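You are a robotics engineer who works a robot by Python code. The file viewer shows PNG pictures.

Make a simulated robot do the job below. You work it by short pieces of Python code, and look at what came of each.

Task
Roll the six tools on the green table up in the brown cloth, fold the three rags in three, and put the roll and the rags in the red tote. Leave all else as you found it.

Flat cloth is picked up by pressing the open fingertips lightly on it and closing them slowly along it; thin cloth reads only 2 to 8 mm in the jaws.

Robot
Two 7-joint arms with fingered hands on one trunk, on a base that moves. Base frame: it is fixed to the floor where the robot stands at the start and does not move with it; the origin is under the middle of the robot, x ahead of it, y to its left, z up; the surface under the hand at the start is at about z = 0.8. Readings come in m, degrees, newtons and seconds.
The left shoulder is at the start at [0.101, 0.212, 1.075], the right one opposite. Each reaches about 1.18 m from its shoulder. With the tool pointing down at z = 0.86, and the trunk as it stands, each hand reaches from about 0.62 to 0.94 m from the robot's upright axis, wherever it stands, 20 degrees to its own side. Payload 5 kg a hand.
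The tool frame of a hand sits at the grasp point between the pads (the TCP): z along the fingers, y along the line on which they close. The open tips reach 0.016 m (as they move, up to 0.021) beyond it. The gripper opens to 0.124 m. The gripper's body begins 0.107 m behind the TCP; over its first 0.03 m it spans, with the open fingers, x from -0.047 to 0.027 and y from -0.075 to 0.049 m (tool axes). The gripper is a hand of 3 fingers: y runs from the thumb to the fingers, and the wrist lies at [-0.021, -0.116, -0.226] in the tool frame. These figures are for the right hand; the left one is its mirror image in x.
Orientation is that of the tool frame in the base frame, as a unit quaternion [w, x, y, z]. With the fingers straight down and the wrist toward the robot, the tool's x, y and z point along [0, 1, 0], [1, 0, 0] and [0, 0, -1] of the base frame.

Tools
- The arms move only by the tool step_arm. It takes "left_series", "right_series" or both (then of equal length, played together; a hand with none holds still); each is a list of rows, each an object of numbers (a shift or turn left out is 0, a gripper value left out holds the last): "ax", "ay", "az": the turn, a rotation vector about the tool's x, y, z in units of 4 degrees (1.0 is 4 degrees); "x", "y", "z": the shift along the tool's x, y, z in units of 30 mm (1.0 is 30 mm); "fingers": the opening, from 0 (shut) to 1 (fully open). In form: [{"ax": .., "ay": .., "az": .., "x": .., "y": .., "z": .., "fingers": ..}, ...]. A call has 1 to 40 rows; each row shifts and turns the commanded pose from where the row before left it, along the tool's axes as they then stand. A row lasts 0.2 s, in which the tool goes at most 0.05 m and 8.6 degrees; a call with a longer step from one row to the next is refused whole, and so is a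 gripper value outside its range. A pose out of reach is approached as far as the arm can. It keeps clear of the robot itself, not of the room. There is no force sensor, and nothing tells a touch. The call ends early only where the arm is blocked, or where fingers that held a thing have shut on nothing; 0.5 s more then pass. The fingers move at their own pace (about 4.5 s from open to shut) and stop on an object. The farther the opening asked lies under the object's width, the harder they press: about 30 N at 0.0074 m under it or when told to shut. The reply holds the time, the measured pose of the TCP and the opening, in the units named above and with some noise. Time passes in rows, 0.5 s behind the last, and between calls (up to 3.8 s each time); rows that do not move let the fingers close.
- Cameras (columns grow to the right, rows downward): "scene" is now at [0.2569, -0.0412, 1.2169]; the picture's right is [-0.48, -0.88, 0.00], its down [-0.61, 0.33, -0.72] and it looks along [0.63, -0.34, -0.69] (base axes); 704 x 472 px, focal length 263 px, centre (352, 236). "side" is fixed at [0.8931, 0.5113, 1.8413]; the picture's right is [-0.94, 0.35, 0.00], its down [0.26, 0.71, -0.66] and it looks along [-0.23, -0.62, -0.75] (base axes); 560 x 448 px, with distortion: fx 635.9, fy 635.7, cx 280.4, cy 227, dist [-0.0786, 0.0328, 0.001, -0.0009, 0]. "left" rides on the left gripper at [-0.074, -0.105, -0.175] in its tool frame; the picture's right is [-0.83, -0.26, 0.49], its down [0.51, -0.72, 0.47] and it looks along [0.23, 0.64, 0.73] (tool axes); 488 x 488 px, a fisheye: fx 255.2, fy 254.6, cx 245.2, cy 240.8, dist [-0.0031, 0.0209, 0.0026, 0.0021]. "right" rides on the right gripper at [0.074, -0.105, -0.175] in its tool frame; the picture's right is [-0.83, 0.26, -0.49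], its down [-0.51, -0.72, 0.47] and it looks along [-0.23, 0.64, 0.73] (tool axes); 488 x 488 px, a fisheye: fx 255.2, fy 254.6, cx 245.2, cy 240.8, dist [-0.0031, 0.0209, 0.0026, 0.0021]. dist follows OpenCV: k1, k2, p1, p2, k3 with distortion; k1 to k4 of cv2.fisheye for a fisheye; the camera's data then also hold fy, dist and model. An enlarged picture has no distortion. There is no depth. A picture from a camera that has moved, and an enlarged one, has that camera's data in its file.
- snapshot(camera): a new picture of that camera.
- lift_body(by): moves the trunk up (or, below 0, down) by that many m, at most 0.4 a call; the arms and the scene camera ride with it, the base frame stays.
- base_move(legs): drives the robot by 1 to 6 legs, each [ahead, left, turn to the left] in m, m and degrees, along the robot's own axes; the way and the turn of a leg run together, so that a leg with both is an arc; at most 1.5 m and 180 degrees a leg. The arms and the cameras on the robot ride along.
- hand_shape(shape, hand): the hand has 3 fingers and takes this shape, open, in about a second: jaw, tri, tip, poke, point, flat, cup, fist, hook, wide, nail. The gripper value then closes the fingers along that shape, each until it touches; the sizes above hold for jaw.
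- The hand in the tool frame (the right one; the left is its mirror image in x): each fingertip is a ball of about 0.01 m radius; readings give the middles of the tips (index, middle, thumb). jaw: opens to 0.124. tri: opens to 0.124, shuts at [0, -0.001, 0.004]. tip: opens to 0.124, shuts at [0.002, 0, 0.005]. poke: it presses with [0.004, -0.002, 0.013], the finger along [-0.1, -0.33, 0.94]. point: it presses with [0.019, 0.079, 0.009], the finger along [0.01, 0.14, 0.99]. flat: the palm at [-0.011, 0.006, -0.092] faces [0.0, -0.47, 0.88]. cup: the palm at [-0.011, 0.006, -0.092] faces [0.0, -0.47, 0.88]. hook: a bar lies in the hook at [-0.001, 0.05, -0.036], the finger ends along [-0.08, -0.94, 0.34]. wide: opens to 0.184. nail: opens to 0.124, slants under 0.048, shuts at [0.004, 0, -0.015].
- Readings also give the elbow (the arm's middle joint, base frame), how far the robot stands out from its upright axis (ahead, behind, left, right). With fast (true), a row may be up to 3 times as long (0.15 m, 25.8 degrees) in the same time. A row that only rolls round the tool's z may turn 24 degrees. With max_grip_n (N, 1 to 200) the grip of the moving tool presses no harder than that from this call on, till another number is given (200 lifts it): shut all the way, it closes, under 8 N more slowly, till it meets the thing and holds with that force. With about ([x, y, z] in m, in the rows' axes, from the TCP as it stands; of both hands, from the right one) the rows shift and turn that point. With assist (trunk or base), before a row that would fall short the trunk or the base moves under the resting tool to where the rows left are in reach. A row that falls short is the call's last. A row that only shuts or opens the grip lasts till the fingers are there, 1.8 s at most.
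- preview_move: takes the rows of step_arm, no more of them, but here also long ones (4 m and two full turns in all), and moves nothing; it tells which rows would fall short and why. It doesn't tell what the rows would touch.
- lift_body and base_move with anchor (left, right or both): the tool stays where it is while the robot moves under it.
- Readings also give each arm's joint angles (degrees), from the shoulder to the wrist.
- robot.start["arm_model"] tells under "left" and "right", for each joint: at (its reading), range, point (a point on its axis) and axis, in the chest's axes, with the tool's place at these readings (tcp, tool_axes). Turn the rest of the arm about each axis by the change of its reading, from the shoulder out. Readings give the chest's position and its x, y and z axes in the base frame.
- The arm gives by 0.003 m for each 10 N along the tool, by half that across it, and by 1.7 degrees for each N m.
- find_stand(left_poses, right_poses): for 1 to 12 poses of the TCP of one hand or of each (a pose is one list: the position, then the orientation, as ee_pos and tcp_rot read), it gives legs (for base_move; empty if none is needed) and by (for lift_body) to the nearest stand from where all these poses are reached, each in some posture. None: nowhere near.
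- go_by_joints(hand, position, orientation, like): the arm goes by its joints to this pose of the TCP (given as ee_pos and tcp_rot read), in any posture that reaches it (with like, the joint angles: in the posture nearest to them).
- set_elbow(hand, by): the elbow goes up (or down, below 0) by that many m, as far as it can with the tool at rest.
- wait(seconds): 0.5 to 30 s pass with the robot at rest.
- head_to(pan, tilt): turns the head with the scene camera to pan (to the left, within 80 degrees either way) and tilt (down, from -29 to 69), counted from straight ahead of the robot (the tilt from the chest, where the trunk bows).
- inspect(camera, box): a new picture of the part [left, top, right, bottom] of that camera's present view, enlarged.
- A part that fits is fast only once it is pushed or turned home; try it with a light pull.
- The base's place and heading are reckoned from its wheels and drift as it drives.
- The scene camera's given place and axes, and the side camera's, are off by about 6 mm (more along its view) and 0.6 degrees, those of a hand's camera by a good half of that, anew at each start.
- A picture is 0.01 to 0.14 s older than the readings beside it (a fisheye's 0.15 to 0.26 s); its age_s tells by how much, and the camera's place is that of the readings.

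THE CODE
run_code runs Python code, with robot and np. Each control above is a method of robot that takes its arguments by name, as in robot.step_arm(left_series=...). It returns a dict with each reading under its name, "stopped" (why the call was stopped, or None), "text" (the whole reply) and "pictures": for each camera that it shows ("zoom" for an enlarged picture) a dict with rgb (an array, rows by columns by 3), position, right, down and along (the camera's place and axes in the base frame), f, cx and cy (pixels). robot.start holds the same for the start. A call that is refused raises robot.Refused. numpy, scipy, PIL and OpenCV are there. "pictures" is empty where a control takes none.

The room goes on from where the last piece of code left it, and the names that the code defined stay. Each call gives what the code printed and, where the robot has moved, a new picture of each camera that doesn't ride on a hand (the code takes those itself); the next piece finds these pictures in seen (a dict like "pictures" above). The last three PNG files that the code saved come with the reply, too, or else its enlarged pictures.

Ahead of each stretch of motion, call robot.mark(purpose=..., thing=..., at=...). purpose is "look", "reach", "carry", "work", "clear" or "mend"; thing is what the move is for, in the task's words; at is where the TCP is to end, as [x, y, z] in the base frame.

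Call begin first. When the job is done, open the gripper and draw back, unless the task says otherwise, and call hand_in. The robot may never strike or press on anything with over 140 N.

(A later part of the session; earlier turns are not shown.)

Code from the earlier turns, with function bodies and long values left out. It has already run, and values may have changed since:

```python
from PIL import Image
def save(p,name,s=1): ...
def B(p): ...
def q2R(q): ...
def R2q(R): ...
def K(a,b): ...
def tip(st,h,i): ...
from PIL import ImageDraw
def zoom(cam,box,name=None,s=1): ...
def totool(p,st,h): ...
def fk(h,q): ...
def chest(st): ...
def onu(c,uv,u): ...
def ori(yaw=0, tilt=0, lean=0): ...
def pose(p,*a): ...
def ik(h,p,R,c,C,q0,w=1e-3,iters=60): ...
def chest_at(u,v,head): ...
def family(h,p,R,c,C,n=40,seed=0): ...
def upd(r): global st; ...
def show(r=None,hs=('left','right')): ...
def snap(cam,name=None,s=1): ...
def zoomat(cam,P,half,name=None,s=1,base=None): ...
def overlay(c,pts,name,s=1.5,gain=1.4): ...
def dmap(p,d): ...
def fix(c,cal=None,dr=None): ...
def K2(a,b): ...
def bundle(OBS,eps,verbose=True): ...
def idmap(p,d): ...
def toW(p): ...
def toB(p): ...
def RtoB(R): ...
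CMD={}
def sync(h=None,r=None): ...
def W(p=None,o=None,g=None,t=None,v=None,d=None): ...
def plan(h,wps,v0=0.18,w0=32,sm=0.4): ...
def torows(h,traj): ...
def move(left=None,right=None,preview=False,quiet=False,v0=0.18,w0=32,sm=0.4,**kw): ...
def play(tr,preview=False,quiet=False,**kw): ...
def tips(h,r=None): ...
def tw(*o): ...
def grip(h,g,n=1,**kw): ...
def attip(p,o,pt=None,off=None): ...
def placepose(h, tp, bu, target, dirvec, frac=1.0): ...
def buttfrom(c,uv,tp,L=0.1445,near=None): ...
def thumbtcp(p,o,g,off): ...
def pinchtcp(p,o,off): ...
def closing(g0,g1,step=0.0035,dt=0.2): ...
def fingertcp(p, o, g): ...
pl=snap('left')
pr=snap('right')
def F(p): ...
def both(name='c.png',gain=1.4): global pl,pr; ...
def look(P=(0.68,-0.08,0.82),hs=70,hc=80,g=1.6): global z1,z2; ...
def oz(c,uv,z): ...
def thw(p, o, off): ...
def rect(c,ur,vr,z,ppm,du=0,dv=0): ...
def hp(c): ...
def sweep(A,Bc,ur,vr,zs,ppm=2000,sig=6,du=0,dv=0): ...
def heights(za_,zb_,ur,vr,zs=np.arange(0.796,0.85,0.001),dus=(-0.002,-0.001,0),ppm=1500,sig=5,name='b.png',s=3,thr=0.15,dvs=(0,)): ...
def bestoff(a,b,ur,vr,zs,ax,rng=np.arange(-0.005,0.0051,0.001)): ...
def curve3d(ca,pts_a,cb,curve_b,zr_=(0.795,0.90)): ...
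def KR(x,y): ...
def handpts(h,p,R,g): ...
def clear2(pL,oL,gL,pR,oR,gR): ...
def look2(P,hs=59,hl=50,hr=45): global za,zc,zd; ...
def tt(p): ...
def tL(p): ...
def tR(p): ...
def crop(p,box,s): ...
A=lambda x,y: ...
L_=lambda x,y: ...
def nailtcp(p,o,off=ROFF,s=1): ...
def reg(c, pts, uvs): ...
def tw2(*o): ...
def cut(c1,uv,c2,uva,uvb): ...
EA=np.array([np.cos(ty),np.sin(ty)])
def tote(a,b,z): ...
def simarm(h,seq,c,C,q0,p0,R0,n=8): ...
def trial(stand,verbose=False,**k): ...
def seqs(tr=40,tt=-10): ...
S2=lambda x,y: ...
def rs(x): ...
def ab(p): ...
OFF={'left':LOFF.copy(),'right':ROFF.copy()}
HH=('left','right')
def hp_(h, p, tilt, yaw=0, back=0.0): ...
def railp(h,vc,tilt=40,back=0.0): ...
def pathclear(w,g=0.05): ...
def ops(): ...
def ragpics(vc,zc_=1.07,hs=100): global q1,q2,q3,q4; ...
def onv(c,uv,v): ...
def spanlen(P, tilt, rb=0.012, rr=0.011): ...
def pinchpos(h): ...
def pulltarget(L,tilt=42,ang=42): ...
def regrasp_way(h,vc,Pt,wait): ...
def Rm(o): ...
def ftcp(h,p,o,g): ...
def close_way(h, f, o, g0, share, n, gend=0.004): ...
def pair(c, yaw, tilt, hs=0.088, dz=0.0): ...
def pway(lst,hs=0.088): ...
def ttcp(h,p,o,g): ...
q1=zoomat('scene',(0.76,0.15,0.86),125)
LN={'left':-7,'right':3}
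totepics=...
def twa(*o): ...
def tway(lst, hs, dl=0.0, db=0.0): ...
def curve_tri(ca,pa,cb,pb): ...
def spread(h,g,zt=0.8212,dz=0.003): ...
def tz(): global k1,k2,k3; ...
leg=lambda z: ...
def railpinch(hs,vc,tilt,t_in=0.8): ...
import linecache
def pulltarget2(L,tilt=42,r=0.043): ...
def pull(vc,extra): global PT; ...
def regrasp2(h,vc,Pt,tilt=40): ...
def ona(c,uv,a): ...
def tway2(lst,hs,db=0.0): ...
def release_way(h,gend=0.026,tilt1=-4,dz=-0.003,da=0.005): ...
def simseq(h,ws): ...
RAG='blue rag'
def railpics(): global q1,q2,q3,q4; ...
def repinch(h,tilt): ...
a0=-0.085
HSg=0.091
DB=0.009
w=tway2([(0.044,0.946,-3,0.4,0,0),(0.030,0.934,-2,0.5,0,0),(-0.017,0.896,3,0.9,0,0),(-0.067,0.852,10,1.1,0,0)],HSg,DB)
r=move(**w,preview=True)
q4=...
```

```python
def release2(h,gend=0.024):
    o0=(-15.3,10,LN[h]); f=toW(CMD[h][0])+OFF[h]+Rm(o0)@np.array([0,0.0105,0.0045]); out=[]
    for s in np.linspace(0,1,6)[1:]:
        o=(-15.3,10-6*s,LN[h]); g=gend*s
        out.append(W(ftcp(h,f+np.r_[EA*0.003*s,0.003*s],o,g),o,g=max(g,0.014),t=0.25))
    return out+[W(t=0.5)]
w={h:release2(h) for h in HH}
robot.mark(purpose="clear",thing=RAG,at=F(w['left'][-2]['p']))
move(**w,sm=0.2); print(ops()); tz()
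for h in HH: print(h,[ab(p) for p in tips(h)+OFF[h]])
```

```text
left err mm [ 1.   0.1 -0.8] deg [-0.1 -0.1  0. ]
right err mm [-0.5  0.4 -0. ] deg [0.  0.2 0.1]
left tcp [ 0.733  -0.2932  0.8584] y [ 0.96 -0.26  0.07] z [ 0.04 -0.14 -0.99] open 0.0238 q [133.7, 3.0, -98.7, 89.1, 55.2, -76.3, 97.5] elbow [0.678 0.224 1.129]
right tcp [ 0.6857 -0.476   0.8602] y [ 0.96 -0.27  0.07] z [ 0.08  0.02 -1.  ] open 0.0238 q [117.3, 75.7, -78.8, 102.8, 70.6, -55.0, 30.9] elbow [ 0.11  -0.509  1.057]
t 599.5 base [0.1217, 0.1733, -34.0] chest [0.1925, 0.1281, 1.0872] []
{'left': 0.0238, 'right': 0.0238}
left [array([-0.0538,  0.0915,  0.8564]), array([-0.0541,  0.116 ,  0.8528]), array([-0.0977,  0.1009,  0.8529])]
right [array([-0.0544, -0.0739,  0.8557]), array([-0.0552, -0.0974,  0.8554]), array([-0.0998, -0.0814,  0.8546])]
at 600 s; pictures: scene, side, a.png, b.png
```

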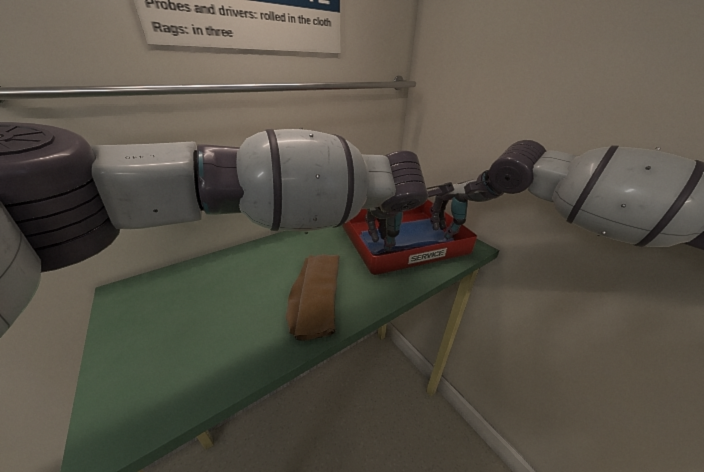

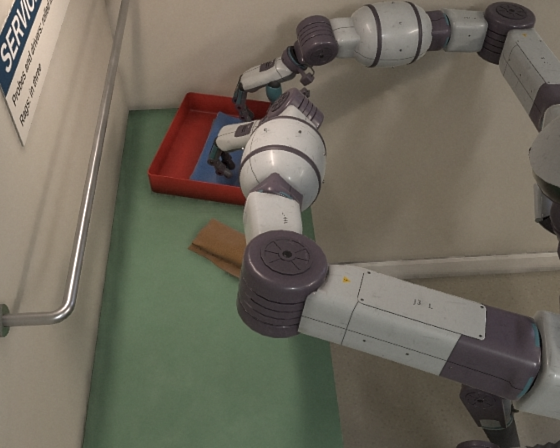

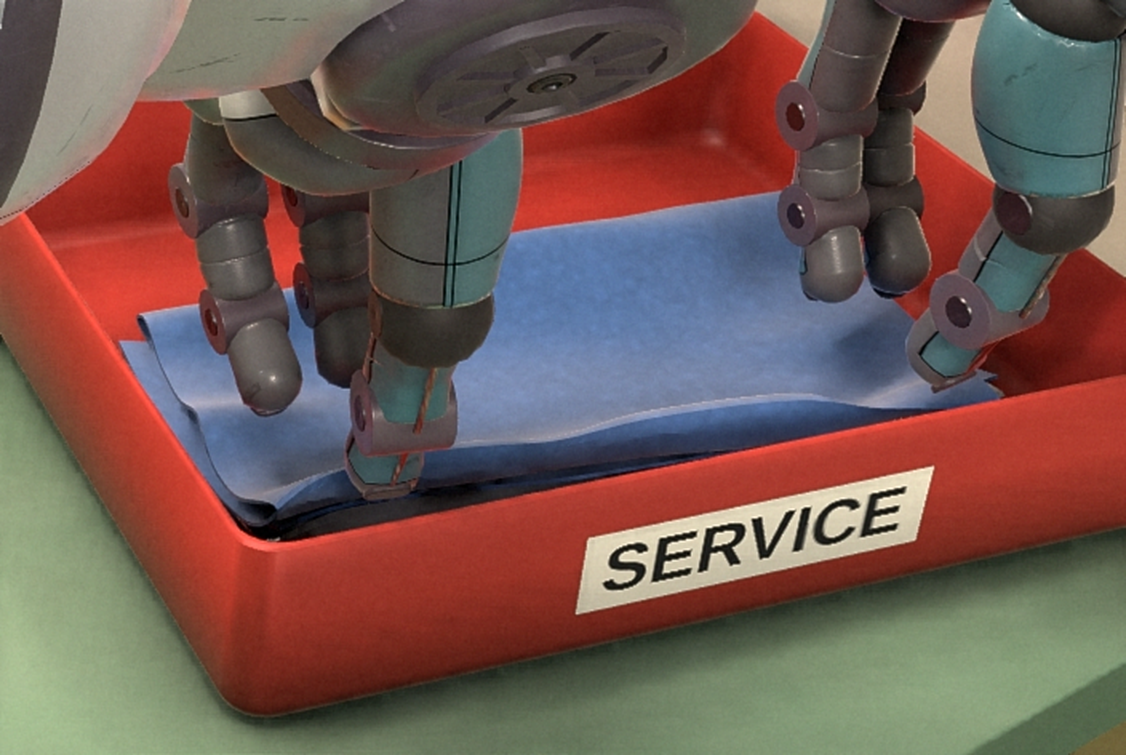

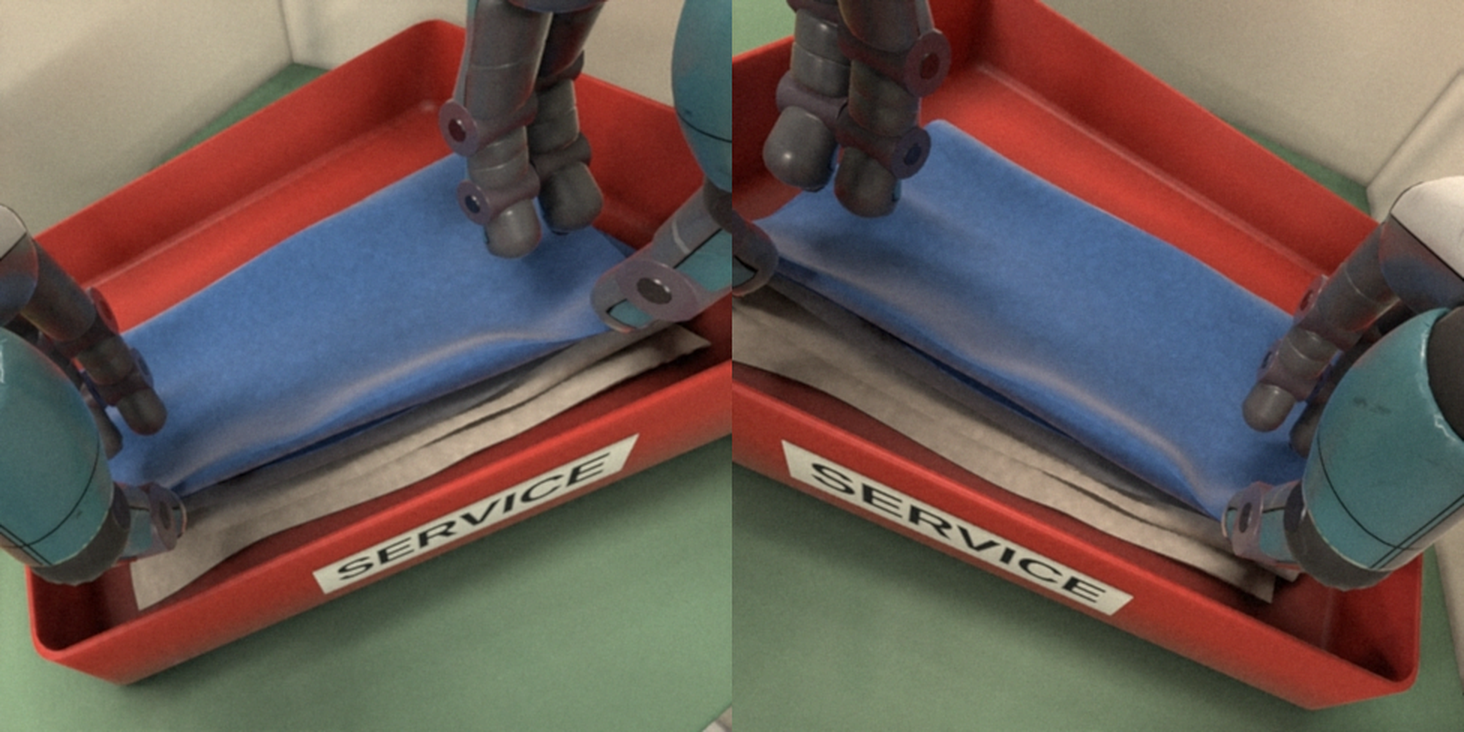

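```python
ks=[k for k in sorted(linecache.cache,key=lambda s:(len(s),s)) if k.startswith('code')]
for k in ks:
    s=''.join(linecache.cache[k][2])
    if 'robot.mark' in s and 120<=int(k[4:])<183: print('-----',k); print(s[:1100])
r1=zoomat('scene',(0.72,-0.08,0.81),60); save(np.clip(r1['rgb']*2.2,0,255).astype(np.uint8),'a.png',1.6)
r4=zoomat('side',(0.73,-0.08,0.81),80); save(np.clip(r4['rgb']*1.6,0,255).astype(np.uint8),'b.png',2)
```

```text
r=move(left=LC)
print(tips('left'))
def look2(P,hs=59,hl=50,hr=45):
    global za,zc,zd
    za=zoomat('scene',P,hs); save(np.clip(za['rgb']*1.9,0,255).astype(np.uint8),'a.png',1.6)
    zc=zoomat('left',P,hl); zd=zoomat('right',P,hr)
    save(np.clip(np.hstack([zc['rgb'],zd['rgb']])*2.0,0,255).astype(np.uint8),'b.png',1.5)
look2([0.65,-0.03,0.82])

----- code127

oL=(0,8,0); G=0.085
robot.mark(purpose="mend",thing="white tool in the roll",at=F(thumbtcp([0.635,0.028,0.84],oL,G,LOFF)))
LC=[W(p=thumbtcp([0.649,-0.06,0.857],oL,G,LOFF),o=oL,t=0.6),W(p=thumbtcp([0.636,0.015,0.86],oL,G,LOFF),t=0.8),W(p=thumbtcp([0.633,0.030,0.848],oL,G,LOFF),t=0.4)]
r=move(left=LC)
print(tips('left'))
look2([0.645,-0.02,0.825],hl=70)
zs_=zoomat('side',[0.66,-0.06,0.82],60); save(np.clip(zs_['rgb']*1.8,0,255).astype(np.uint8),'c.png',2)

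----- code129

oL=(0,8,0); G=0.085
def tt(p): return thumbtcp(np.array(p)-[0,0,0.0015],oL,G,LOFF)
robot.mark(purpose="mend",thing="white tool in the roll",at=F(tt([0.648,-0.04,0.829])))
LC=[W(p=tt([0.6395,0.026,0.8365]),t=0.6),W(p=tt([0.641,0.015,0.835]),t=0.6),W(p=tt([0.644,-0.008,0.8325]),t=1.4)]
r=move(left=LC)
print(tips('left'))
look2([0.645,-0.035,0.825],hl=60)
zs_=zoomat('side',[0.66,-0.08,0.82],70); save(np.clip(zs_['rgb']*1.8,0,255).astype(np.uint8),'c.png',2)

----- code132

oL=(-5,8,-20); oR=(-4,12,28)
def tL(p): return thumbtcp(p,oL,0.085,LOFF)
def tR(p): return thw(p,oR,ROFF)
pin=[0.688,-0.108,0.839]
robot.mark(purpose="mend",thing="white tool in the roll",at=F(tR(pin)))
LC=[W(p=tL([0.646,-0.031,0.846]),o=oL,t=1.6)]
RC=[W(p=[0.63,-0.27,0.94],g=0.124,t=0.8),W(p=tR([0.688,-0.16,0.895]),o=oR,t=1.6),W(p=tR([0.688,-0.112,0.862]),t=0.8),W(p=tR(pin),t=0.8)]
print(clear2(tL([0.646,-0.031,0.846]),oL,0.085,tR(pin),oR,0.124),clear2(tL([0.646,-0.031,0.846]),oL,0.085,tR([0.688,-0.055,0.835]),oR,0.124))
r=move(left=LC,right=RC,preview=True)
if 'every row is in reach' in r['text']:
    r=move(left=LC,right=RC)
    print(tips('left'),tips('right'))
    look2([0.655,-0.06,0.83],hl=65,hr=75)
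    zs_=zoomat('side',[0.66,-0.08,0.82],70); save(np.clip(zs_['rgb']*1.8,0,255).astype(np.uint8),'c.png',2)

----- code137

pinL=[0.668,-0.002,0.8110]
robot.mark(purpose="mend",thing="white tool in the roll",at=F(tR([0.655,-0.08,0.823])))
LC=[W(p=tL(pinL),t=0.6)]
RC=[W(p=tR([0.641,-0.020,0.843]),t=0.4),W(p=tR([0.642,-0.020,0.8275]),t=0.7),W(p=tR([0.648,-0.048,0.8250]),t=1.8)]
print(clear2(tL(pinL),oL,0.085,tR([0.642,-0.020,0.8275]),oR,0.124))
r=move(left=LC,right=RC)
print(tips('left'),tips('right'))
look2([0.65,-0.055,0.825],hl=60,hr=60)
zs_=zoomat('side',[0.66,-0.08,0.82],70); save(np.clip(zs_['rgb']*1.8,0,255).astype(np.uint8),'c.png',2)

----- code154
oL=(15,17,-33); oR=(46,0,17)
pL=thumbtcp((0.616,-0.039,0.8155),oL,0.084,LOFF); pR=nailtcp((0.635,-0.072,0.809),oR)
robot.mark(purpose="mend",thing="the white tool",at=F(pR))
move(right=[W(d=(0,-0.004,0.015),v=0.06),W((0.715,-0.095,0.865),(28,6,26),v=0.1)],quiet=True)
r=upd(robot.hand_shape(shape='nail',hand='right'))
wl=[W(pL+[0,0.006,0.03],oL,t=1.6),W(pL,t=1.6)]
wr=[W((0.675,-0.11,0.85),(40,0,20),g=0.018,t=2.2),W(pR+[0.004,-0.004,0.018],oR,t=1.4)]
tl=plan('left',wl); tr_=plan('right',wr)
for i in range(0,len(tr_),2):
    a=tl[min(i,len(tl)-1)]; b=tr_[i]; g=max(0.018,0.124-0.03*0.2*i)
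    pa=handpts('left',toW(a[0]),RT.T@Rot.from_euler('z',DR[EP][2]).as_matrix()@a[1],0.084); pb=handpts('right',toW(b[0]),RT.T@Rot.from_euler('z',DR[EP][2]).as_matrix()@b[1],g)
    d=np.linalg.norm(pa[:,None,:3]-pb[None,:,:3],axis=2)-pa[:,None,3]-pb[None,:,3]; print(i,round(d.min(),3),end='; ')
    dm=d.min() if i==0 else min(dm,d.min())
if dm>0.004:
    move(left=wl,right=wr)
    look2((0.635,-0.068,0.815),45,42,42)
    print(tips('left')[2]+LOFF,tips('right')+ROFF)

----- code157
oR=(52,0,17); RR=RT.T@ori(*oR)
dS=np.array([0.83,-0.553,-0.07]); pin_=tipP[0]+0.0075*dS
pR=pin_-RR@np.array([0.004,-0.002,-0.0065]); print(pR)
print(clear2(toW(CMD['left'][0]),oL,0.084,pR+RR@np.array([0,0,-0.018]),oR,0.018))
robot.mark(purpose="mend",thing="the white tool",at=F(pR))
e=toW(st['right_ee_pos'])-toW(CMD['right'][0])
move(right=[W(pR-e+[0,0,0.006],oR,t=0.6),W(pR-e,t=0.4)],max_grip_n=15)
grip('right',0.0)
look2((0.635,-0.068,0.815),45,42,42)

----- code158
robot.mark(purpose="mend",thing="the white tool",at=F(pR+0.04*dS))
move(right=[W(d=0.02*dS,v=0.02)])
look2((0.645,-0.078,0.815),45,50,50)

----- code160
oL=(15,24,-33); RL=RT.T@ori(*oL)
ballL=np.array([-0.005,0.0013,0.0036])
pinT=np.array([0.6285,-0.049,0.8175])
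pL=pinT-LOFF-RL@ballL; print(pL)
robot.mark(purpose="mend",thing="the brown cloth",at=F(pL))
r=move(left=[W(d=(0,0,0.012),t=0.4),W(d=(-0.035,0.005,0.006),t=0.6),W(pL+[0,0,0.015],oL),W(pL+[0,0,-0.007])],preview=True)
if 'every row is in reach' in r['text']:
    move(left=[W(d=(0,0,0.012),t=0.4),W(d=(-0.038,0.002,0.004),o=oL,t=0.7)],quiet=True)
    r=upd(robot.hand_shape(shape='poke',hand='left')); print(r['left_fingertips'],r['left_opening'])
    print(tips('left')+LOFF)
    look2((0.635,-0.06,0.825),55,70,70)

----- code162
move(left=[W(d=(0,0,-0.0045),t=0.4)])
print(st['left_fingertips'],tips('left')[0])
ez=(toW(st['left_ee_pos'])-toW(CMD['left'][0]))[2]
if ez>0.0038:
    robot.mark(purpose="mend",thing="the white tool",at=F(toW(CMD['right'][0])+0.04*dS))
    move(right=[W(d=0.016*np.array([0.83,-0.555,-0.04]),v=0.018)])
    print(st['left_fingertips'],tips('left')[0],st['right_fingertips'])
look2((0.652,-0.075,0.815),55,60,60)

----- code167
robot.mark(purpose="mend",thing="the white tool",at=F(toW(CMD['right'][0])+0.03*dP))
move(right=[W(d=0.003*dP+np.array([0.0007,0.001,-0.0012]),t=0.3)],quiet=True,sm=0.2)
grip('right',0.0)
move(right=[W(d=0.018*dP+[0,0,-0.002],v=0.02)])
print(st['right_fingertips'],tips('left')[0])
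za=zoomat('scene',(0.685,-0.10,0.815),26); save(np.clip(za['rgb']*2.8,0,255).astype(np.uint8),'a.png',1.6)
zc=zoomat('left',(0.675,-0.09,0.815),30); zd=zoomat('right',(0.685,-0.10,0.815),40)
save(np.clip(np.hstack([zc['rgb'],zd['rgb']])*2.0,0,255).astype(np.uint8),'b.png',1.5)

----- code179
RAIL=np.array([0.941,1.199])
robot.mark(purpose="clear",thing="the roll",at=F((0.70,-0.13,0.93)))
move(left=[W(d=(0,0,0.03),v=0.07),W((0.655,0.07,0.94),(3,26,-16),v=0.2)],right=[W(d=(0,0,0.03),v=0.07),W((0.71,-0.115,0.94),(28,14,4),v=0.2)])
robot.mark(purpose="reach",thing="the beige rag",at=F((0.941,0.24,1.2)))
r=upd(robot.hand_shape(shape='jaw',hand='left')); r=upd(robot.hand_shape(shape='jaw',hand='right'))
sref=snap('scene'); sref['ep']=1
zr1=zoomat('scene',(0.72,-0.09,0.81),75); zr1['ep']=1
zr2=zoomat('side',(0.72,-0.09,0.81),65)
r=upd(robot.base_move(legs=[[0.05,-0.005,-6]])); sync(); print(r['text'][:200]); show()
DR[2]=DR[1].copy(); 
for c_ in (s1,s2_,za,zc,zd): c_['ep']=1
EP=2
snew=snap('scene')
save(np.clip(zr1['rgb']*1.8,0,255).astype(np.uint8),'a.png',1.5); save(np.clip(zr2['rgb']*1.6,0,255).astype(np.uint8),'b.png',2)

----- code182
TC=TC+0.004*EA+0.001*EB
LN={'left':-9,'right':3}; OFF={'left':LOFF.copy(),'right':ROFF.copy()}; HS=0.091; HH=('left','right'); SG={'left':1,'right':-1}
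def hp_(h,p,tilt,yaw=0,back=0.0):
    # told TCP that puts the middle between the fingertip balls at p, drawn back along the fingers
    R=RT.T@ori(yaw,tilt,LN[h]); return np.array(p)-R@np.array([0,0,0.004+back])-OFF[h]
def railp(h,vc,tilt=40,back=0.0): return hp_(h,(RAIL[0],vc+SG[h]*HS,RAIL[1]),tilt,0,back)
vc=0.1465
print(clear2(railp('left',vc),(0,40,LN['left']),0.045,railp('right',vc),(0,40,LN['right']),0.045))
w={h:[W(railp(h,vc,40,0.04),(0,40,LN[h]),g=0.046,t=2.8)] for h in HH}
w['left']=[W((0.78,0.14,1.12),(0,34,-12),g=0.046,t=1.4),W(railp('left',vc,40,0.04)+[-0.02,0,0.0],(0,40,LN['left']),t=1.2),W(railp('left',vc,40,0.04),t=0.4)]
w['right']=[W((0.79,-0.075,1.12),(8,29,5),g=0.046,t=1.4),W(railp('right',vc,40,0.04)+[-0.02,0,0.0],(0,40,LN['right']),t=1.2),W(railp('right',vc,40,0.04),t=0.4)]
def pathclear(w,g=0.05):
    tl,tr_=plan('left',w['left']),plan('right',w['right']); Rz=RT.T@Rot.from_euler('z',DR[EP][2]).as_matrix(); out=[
at 600 s; pictures: a.png, b.png
```

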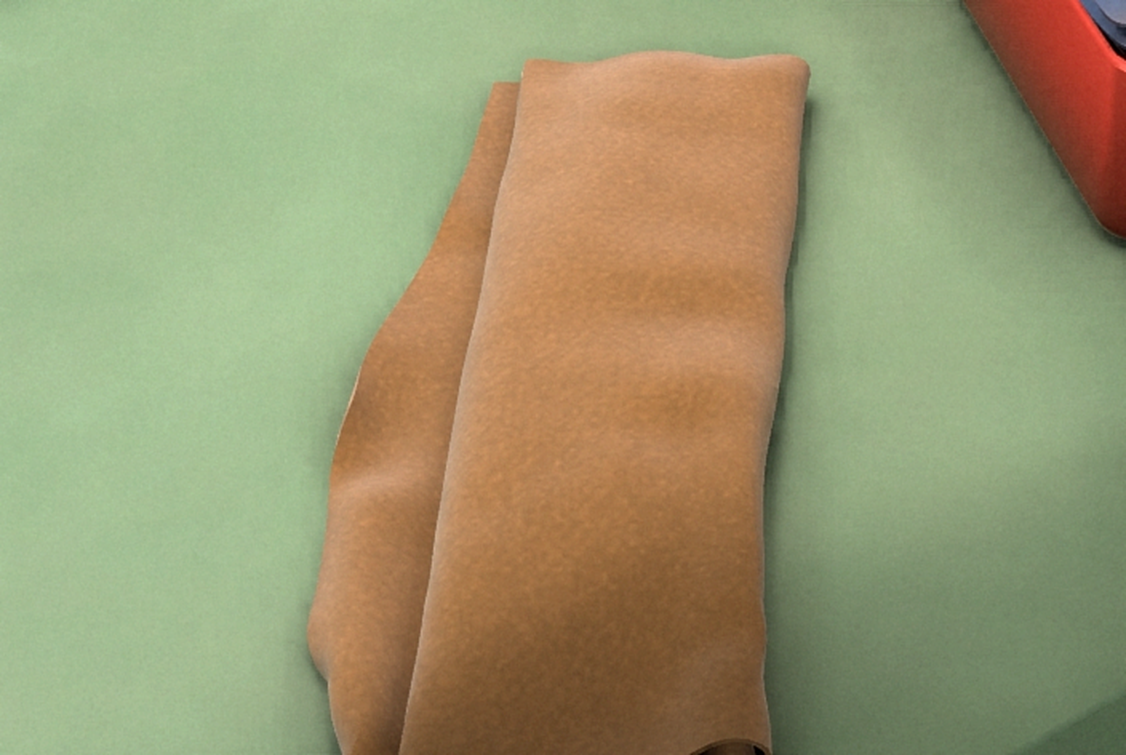

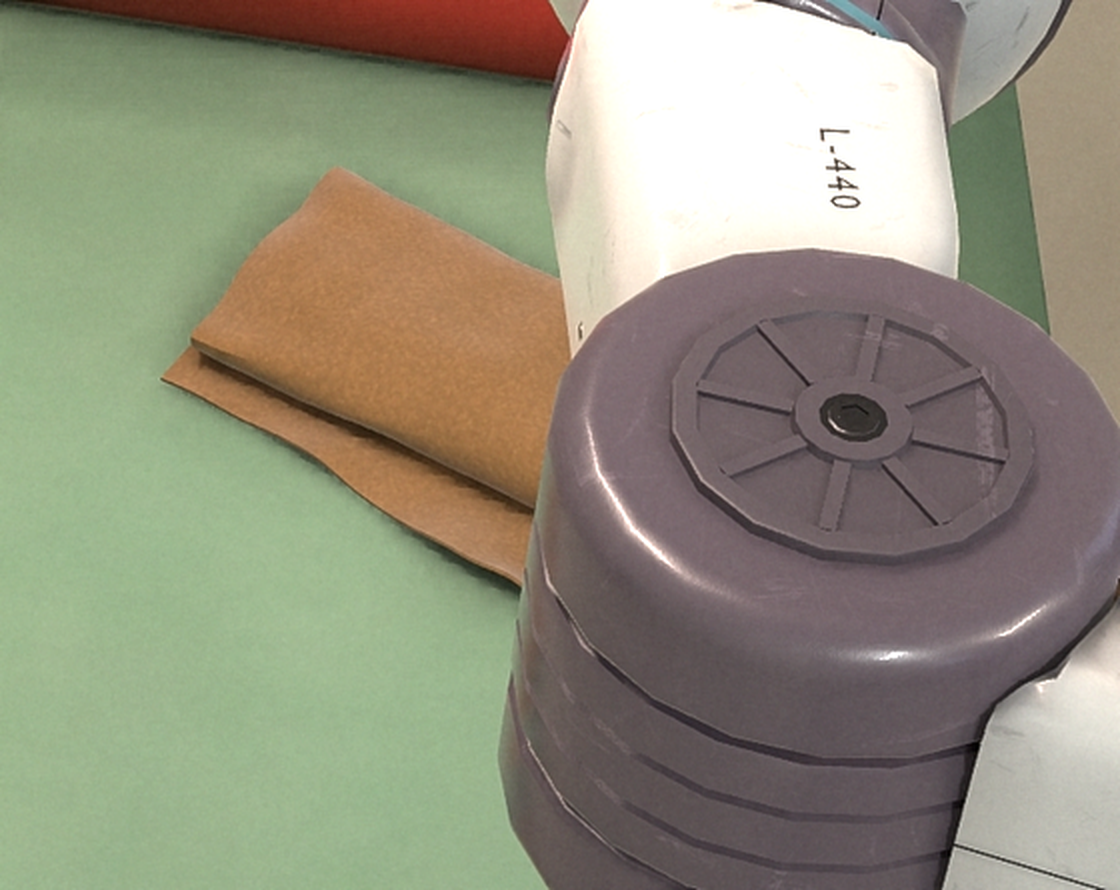

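```python
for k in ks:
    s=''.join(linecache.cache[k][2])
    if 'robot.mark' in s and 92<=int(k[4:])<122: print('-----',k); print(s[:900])
r1=zoomat('scene',(0.70,-0.07,0.81),72); save(np.clip(r1['rgb']*2.2,0,255).astype(np.uint8),'a.png',1.6)
r2=zoomat('scene',(0.63,-0.035,0.81),28); save(np.clip(r2['rgb']*2.8,0,255).astype(np.uint8),'b.png',1.6)
r3=zoomat('right',(0.79,-0.13,0.81),45); r5=zoomat('left',(0.74,-0.10,0.81),60)
save(np.clip(np.hstack([r3['rgb'],r5['rgb']])*2.0,0,255).astype(np.uint8),'c.png',1.5)
```

```text
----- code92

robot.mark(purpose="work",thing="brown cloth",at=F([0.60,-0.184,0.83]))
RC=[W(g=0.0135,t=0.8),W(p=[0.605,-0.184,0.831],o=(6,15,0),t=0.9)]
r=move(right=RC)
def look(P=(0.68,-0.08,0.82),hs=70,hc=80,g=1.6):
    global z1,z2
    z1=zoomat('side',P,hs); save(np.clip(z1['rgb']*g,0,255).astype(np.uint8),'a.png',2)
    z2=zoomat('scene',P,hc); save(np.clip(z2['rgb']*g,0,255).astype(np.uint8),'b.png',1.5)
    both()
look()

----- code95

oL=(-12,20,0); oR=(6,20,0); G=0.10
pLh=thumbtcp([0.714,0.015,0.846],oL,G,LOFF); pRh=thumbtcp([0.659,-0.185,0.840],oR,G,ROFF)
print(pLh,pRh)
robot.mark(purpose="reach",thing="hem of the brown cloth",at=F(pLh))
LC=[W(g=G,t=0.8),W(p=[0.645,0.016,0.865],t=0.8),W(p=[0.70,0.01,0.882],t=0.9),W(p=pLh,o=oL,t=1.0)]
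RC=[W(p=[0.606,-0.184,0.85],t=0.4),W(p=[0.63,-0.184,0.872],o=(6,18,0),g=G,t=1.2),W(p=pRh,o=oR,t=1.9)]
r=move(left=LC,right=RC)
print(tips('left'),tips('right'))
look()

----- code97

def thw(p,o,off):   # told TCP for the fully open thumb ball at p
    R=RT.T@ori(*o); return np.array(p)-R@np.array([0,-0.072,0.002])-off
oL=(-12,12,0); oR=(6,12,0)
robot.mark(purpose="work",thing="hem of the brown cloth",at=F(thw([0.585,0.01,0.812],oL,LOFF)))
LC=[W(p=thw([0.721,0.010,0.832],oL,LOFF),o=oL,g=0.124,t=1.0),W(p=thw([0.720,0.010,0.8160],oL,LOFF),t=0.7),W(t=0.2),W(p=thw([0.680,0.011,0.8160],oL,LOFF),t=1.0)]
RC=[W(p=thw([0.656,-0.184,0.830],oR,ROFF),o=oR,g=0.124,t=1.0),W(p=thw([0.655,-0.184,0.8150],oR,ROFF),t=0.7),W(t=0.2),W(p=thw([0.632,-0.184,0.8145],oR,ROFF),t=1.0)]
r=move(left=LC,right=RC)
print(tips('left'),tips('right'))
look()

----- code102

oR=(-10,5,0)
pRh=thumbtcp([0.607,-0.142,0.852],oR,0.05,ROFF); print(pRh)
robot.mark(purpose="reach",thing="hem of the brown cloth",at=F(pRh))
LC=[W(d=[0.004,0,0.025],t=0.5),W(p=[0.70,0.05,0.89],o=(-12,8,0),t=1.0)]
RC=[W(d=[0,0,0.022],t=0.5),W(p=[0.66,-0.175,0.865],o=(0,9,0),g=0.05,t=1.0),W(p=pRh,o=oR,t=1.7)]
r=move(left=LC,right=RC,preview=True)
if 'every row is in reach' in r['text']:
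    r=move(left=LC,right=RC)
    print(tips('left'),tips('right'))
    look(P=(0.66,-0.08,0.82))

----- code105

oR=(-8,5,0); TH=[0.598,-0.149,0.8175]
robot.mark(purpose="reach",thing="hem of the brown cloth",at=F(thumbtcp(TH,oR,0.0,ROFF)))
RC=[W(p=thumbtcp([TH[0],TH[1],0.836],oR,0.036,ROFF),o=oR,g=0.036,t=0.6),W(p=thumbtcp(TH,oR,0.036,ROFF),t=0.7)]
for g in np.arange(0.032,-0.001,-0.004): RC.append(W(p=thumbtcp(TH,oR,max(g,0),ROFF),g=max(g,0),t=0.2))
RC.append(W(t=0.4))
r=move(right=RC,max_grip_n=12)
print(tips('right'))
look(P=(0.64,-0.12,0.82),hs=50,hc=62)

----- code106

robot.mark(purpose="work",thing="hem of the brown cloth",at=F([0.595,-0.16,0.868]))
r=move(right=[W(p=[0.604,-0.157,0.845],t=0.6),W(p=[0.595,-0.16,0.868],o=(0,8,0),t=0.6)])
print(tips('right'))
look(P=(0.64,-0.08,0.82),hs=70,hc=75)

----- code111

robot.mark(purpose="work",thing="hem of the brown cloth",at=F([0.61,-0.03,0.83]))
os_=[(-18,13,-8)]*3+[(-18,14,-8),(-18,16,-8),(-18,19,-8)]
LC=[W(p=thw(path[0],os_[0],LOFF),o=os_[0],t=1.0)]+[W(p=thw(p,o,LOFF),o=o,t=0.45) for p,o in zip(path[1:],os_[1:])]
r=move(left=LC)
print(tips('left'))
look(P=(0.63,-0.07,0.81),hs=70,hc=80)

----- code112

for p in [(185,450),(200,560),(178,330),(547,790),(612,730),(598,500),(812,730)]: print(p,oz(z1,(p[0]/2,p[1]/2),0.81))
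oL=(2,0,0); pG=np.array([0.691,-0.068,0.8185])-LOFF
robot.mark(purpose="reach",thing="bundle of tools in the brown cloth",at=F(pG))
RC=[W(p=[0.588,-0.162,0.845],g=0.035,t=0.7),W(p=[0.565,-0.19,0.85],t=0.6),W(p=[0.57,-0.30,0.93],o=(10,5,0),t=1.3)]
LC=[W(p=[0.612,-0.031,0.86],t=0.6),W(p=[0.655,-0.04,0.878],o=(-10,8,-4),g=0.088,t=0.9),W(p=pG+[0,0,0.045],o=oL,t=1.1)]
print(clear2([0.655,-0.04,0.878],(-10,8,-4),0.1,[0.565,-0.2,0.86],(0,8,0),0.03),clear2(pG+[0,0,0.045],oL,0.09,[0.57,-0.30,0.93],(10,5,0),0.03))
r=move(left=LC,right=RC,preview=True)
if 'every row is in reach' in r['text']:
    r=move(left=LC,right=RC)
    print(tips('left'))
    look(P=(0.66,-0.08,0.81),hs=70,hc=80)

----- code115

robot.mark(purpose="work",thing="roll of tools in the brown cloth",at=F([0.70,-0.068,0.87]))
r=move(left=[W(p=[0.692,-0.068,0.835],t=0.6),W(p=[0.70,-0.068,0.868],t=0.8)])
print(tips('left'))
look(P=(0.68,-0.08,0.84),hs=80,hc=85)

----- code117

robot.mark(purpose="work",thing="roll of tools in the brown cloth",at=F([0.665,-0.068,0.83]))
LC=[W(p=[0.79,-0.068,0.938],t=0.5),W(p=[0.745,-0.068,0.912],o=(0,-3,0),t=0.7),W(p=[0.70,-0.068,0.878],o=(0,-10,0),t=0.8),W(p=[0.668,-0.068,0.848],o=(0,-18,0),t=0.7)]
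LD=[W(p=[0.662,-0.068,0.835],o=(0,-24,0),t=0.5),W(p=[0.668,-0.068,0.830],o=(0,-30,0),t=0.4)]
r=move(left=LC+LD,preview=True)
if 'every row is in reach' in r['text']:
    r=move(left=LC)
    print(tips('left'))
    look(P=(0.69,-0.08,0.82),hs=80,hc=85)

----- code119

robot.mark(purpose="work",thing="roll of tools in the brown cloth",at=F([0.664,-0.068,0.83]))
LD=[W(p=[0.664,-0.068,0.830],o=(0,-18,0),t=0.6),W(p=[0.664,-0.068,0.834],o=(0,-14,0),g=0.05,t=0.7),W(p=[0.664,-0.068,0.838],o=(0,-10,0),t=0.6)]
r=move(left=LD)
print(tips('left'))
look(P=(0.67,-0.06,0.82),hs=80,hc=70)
at 600 s; pictures: a.png, b.png, c.png
```

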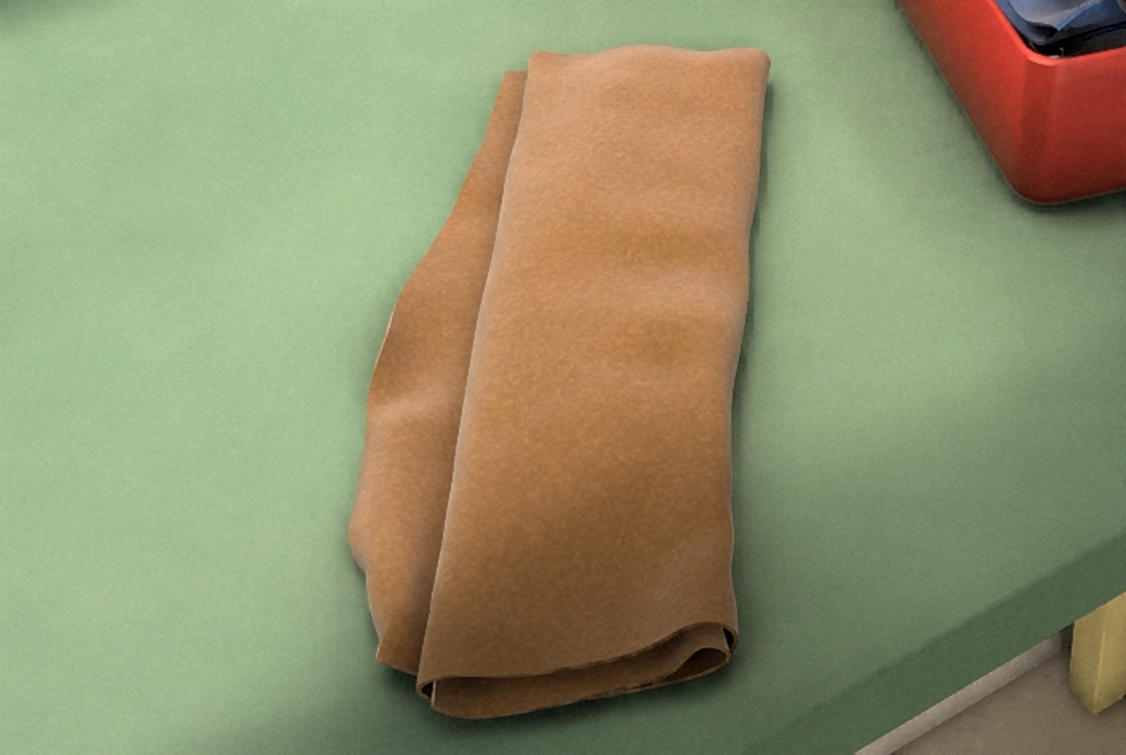

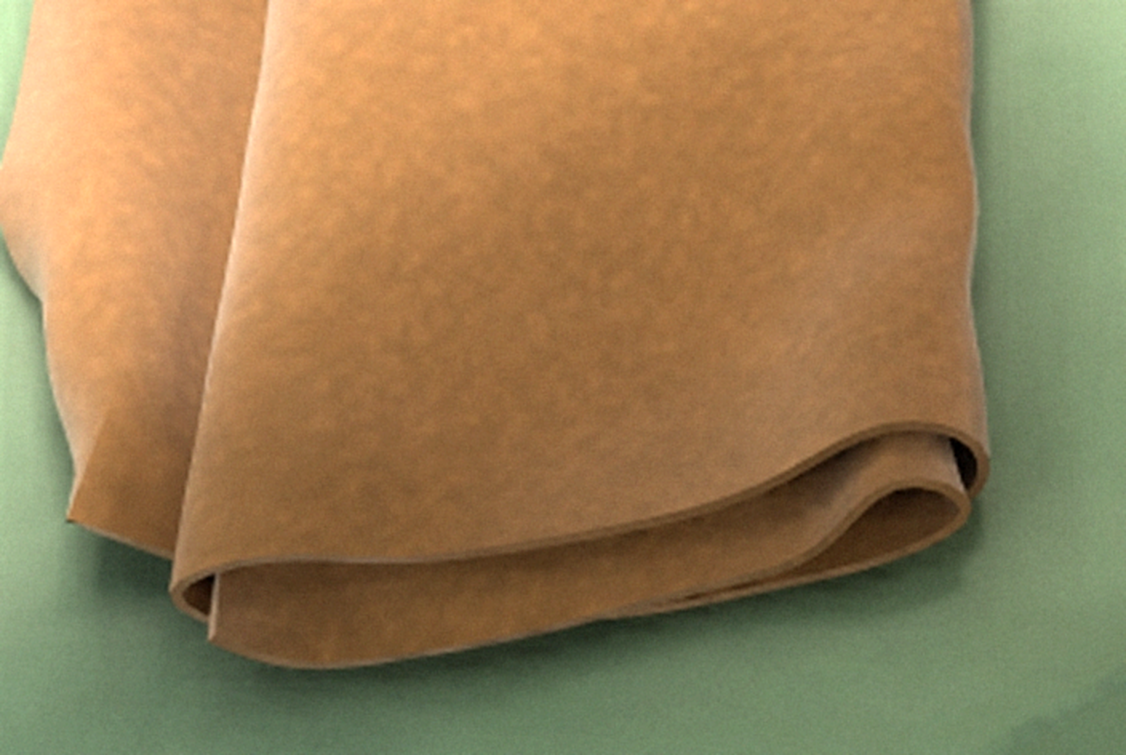

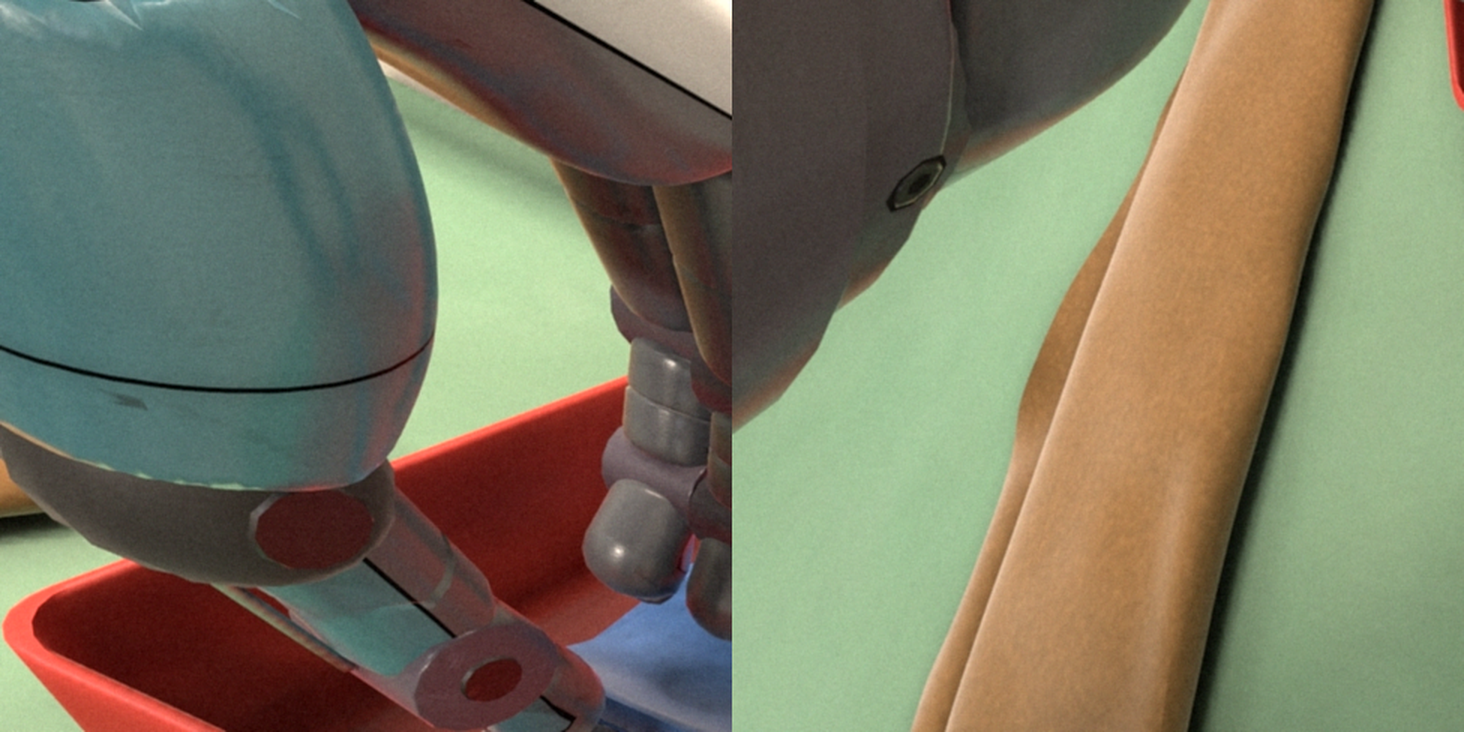

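```python
import re,os,glob
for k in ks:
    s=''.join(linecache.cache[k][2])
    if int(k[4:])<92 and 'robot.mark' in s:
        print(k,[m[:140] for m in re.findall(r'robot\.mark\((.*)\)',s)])
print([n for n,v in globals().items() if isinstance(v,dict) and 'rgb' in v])
print(glob.glob('*.png'))
```

```text
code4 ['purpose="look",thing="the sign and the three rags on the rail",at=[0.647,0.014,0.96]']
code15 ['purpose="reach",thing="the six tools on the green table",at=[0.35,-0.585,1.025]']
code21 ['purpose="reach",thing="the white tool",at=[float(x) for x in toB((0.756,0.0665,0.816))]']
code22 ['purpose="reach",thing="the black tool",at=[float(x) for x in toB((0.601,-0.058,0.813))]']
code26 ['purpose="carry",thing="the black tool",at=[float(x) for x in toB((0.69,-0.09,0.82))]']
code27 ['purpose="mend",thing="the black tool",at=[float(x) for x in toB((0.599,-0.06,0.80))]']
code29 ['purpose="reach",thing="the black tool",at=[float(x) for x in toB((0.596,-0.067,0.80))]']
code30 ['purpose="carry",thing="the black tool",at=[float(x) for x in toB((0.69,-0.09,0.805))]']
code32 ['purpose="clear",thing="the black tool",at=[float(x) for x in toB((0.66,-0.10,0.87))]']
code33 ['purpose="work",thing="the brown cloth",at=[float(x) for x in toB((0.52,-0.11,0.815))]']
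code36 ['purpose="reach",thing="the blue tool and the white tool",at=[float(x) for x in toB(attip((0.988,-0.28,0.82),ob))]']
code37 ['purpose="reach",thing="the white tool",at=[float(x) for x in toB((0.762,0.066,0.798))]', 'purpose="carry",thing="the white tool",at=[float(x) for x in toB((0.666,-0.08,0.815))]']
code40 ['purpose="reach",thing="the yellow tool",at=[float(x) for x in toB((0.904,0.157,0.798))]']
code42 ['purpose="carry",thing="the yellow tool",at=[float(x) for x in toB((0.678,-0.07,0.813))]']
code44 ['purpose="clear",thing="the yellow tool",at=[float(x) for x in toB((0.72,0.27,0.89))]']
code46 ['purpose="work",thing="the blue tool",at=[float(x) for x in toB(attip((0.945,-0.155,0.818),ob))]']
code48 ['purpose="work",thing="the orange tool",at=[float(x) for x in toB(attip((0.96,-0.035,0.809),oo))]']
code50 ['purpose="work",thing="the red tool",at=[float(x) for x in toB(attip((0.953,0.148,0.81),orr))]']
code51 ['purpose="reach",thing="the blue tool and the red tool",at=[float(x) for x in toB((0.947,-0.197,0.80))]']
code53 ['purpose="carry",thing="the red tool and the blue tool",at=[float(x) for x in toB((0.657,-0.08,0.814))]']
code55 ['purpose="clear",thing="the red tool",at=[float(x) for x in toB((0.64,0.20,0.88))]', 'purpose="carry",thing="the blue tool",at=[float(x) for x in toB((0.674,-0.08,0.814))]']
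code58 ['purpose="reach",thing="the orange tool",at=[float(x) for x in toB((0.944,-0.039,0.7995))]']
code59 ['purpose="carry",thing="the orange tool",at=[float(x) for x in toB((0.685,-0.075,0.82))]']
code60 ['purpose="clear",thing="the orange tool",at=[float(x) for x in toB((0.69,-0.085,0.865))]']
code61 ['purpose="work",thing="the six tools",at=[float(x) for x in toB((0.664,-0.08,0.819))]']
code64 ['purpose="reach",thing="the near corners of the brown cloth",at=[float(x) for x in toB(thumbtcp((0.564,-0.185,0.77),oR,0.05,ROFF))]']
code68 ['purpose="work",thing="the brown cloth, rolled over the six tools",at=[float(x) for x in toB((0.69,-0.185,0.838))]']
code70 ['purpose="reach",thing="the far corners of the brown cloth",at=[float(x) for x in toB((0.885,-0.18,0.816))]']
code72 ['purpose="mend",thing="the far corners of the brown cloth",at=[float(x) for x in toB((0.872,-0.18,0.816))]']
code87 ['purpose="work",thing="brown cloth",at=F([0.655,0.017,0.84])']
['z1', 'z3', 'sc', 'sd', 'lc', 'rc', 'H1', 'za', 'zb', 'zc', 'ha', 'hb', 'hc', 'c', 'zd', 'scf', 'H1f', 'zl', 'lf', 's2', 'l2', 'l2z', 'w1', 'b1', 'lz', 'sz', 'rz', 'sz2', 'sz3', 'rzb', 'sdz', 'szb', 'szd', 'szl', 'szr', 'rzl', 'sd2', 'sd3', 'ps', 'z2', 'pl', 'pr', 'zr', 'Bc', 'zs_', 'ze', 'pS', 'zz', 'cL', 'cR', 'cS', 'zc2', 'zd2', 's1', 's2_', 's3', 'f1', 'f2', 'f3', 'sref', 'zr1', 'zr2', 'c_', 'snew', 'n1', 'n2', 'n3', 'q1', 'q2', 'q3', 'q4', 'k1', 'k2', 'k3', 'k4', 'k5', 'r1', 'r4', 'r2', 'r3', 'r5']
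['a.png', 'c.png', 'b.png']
at 600 s; pictures: none, as the robot has not moved
```

```python
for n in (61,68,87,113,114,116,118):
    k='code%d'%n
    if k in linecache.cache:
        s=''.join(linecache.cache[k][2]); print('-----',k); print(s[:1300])
names=['ze','zz','cL','cR','cS','zc2','zd2','zl','zr','pS','zr1','zr2']
ims=[]
for n in names:
    im=Image.fromarray(np.clip(globals()[n]['rgb']*1.8,0,255).astype(np.uint8)).resize((400,360)); ImageDraw.Draw(im).text((5,5),n,fill=(255,255,0)); ims.append(np.array(im))
save(np.vstack([np.hstack(ims[i:i+4]) for i in (0,4,8)]),'a.png')
```

```text
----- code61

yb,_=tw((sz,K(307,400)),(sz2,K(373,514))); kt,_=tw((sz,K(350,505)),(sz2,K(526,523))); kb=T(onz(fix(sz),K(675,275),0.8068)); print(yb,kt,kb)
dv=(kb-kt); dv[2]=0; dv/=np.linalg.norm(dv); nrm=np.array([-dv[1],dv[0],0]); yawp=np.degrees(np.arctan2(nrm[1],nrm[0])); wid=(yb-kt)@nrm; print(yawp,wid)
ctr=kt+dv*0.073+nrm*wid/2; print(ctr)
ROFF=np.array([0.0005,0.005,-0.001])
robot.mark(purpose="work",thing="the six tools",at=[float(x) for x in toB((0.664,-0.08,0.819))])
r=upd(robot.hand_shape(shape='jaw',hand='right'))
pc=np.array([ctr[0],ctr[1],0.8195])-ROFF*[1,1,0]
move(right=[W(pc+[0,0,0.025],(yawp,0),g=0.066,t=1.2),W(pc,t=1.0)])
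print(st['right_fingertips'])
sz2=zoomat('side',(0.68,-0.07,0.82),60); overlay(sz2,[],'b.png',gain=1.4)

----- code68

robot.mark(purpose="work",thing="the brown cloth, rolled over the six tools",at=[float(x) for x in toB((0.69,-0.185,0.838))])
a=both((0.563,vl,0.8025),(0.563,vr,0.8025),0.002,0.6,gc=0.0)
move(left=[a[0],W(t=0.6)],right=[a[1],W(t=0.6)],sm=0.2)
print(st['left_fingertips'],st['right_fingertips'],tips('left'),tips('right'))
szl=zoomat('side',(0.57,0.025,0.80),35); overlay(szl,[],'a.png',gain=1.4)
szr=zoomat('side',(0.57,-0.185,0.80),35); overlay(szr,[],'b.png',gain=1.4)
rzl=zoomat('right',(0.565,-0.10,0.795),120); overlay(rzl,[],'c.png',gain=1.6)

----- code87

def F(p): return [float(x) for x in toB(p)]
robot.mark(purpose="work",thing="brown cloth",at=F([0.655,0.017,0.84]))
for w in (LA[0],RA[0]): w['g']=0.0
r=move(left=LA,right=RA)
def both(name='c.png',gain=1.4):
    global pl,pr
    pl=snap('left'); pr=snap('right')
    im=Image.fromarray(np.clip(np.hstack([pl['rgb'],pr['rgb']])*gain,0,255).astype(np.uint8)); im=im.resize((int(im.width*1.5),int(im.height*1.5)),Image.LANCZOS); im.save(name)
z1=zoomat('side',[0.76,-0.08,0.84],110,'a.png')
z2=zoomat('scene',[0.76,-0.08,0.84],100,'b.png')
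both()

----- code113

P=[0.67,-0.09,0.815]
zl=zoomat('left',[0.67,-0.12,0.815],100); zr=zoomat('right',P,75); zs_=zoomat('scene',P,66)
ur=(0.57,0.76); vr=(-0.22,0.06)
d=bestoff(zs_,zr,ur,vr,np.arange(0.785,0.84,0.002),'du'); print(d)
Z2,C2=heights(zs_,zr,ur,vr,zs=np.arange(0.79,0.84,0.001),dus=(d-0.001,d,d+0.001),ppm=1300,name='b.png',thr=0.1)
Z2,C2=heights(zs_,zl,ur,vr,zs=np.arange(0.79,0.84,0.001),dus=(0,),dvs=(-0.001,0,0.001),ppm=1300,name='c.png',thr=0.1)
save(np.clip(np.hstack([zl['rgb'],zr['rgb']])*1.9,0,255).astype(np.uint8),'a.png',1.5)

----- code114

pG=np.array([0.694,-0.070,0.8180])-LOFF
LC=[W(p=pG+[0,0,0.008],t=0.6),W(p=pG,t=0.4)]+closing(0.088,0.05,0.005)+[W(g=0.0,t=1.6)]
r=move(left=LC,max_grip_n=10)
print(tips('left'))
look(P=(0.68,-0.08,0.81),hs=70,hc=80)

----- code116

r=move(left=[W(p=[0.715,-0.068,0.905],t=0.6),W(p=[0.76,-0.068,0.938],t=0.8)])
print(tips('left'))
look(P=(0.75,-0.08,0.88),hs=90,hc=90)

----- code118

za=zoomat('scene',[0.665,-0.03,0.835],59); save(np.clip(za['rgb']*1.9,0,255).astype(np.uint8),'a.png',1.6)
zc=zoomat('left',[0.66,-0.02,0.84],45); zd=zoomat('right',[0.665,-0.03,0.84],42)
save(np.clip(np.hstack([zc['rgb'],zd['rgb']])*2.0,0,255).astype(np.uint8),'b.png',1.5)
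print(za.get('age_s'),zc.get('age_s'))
at 600 s; pictures: a.png
```

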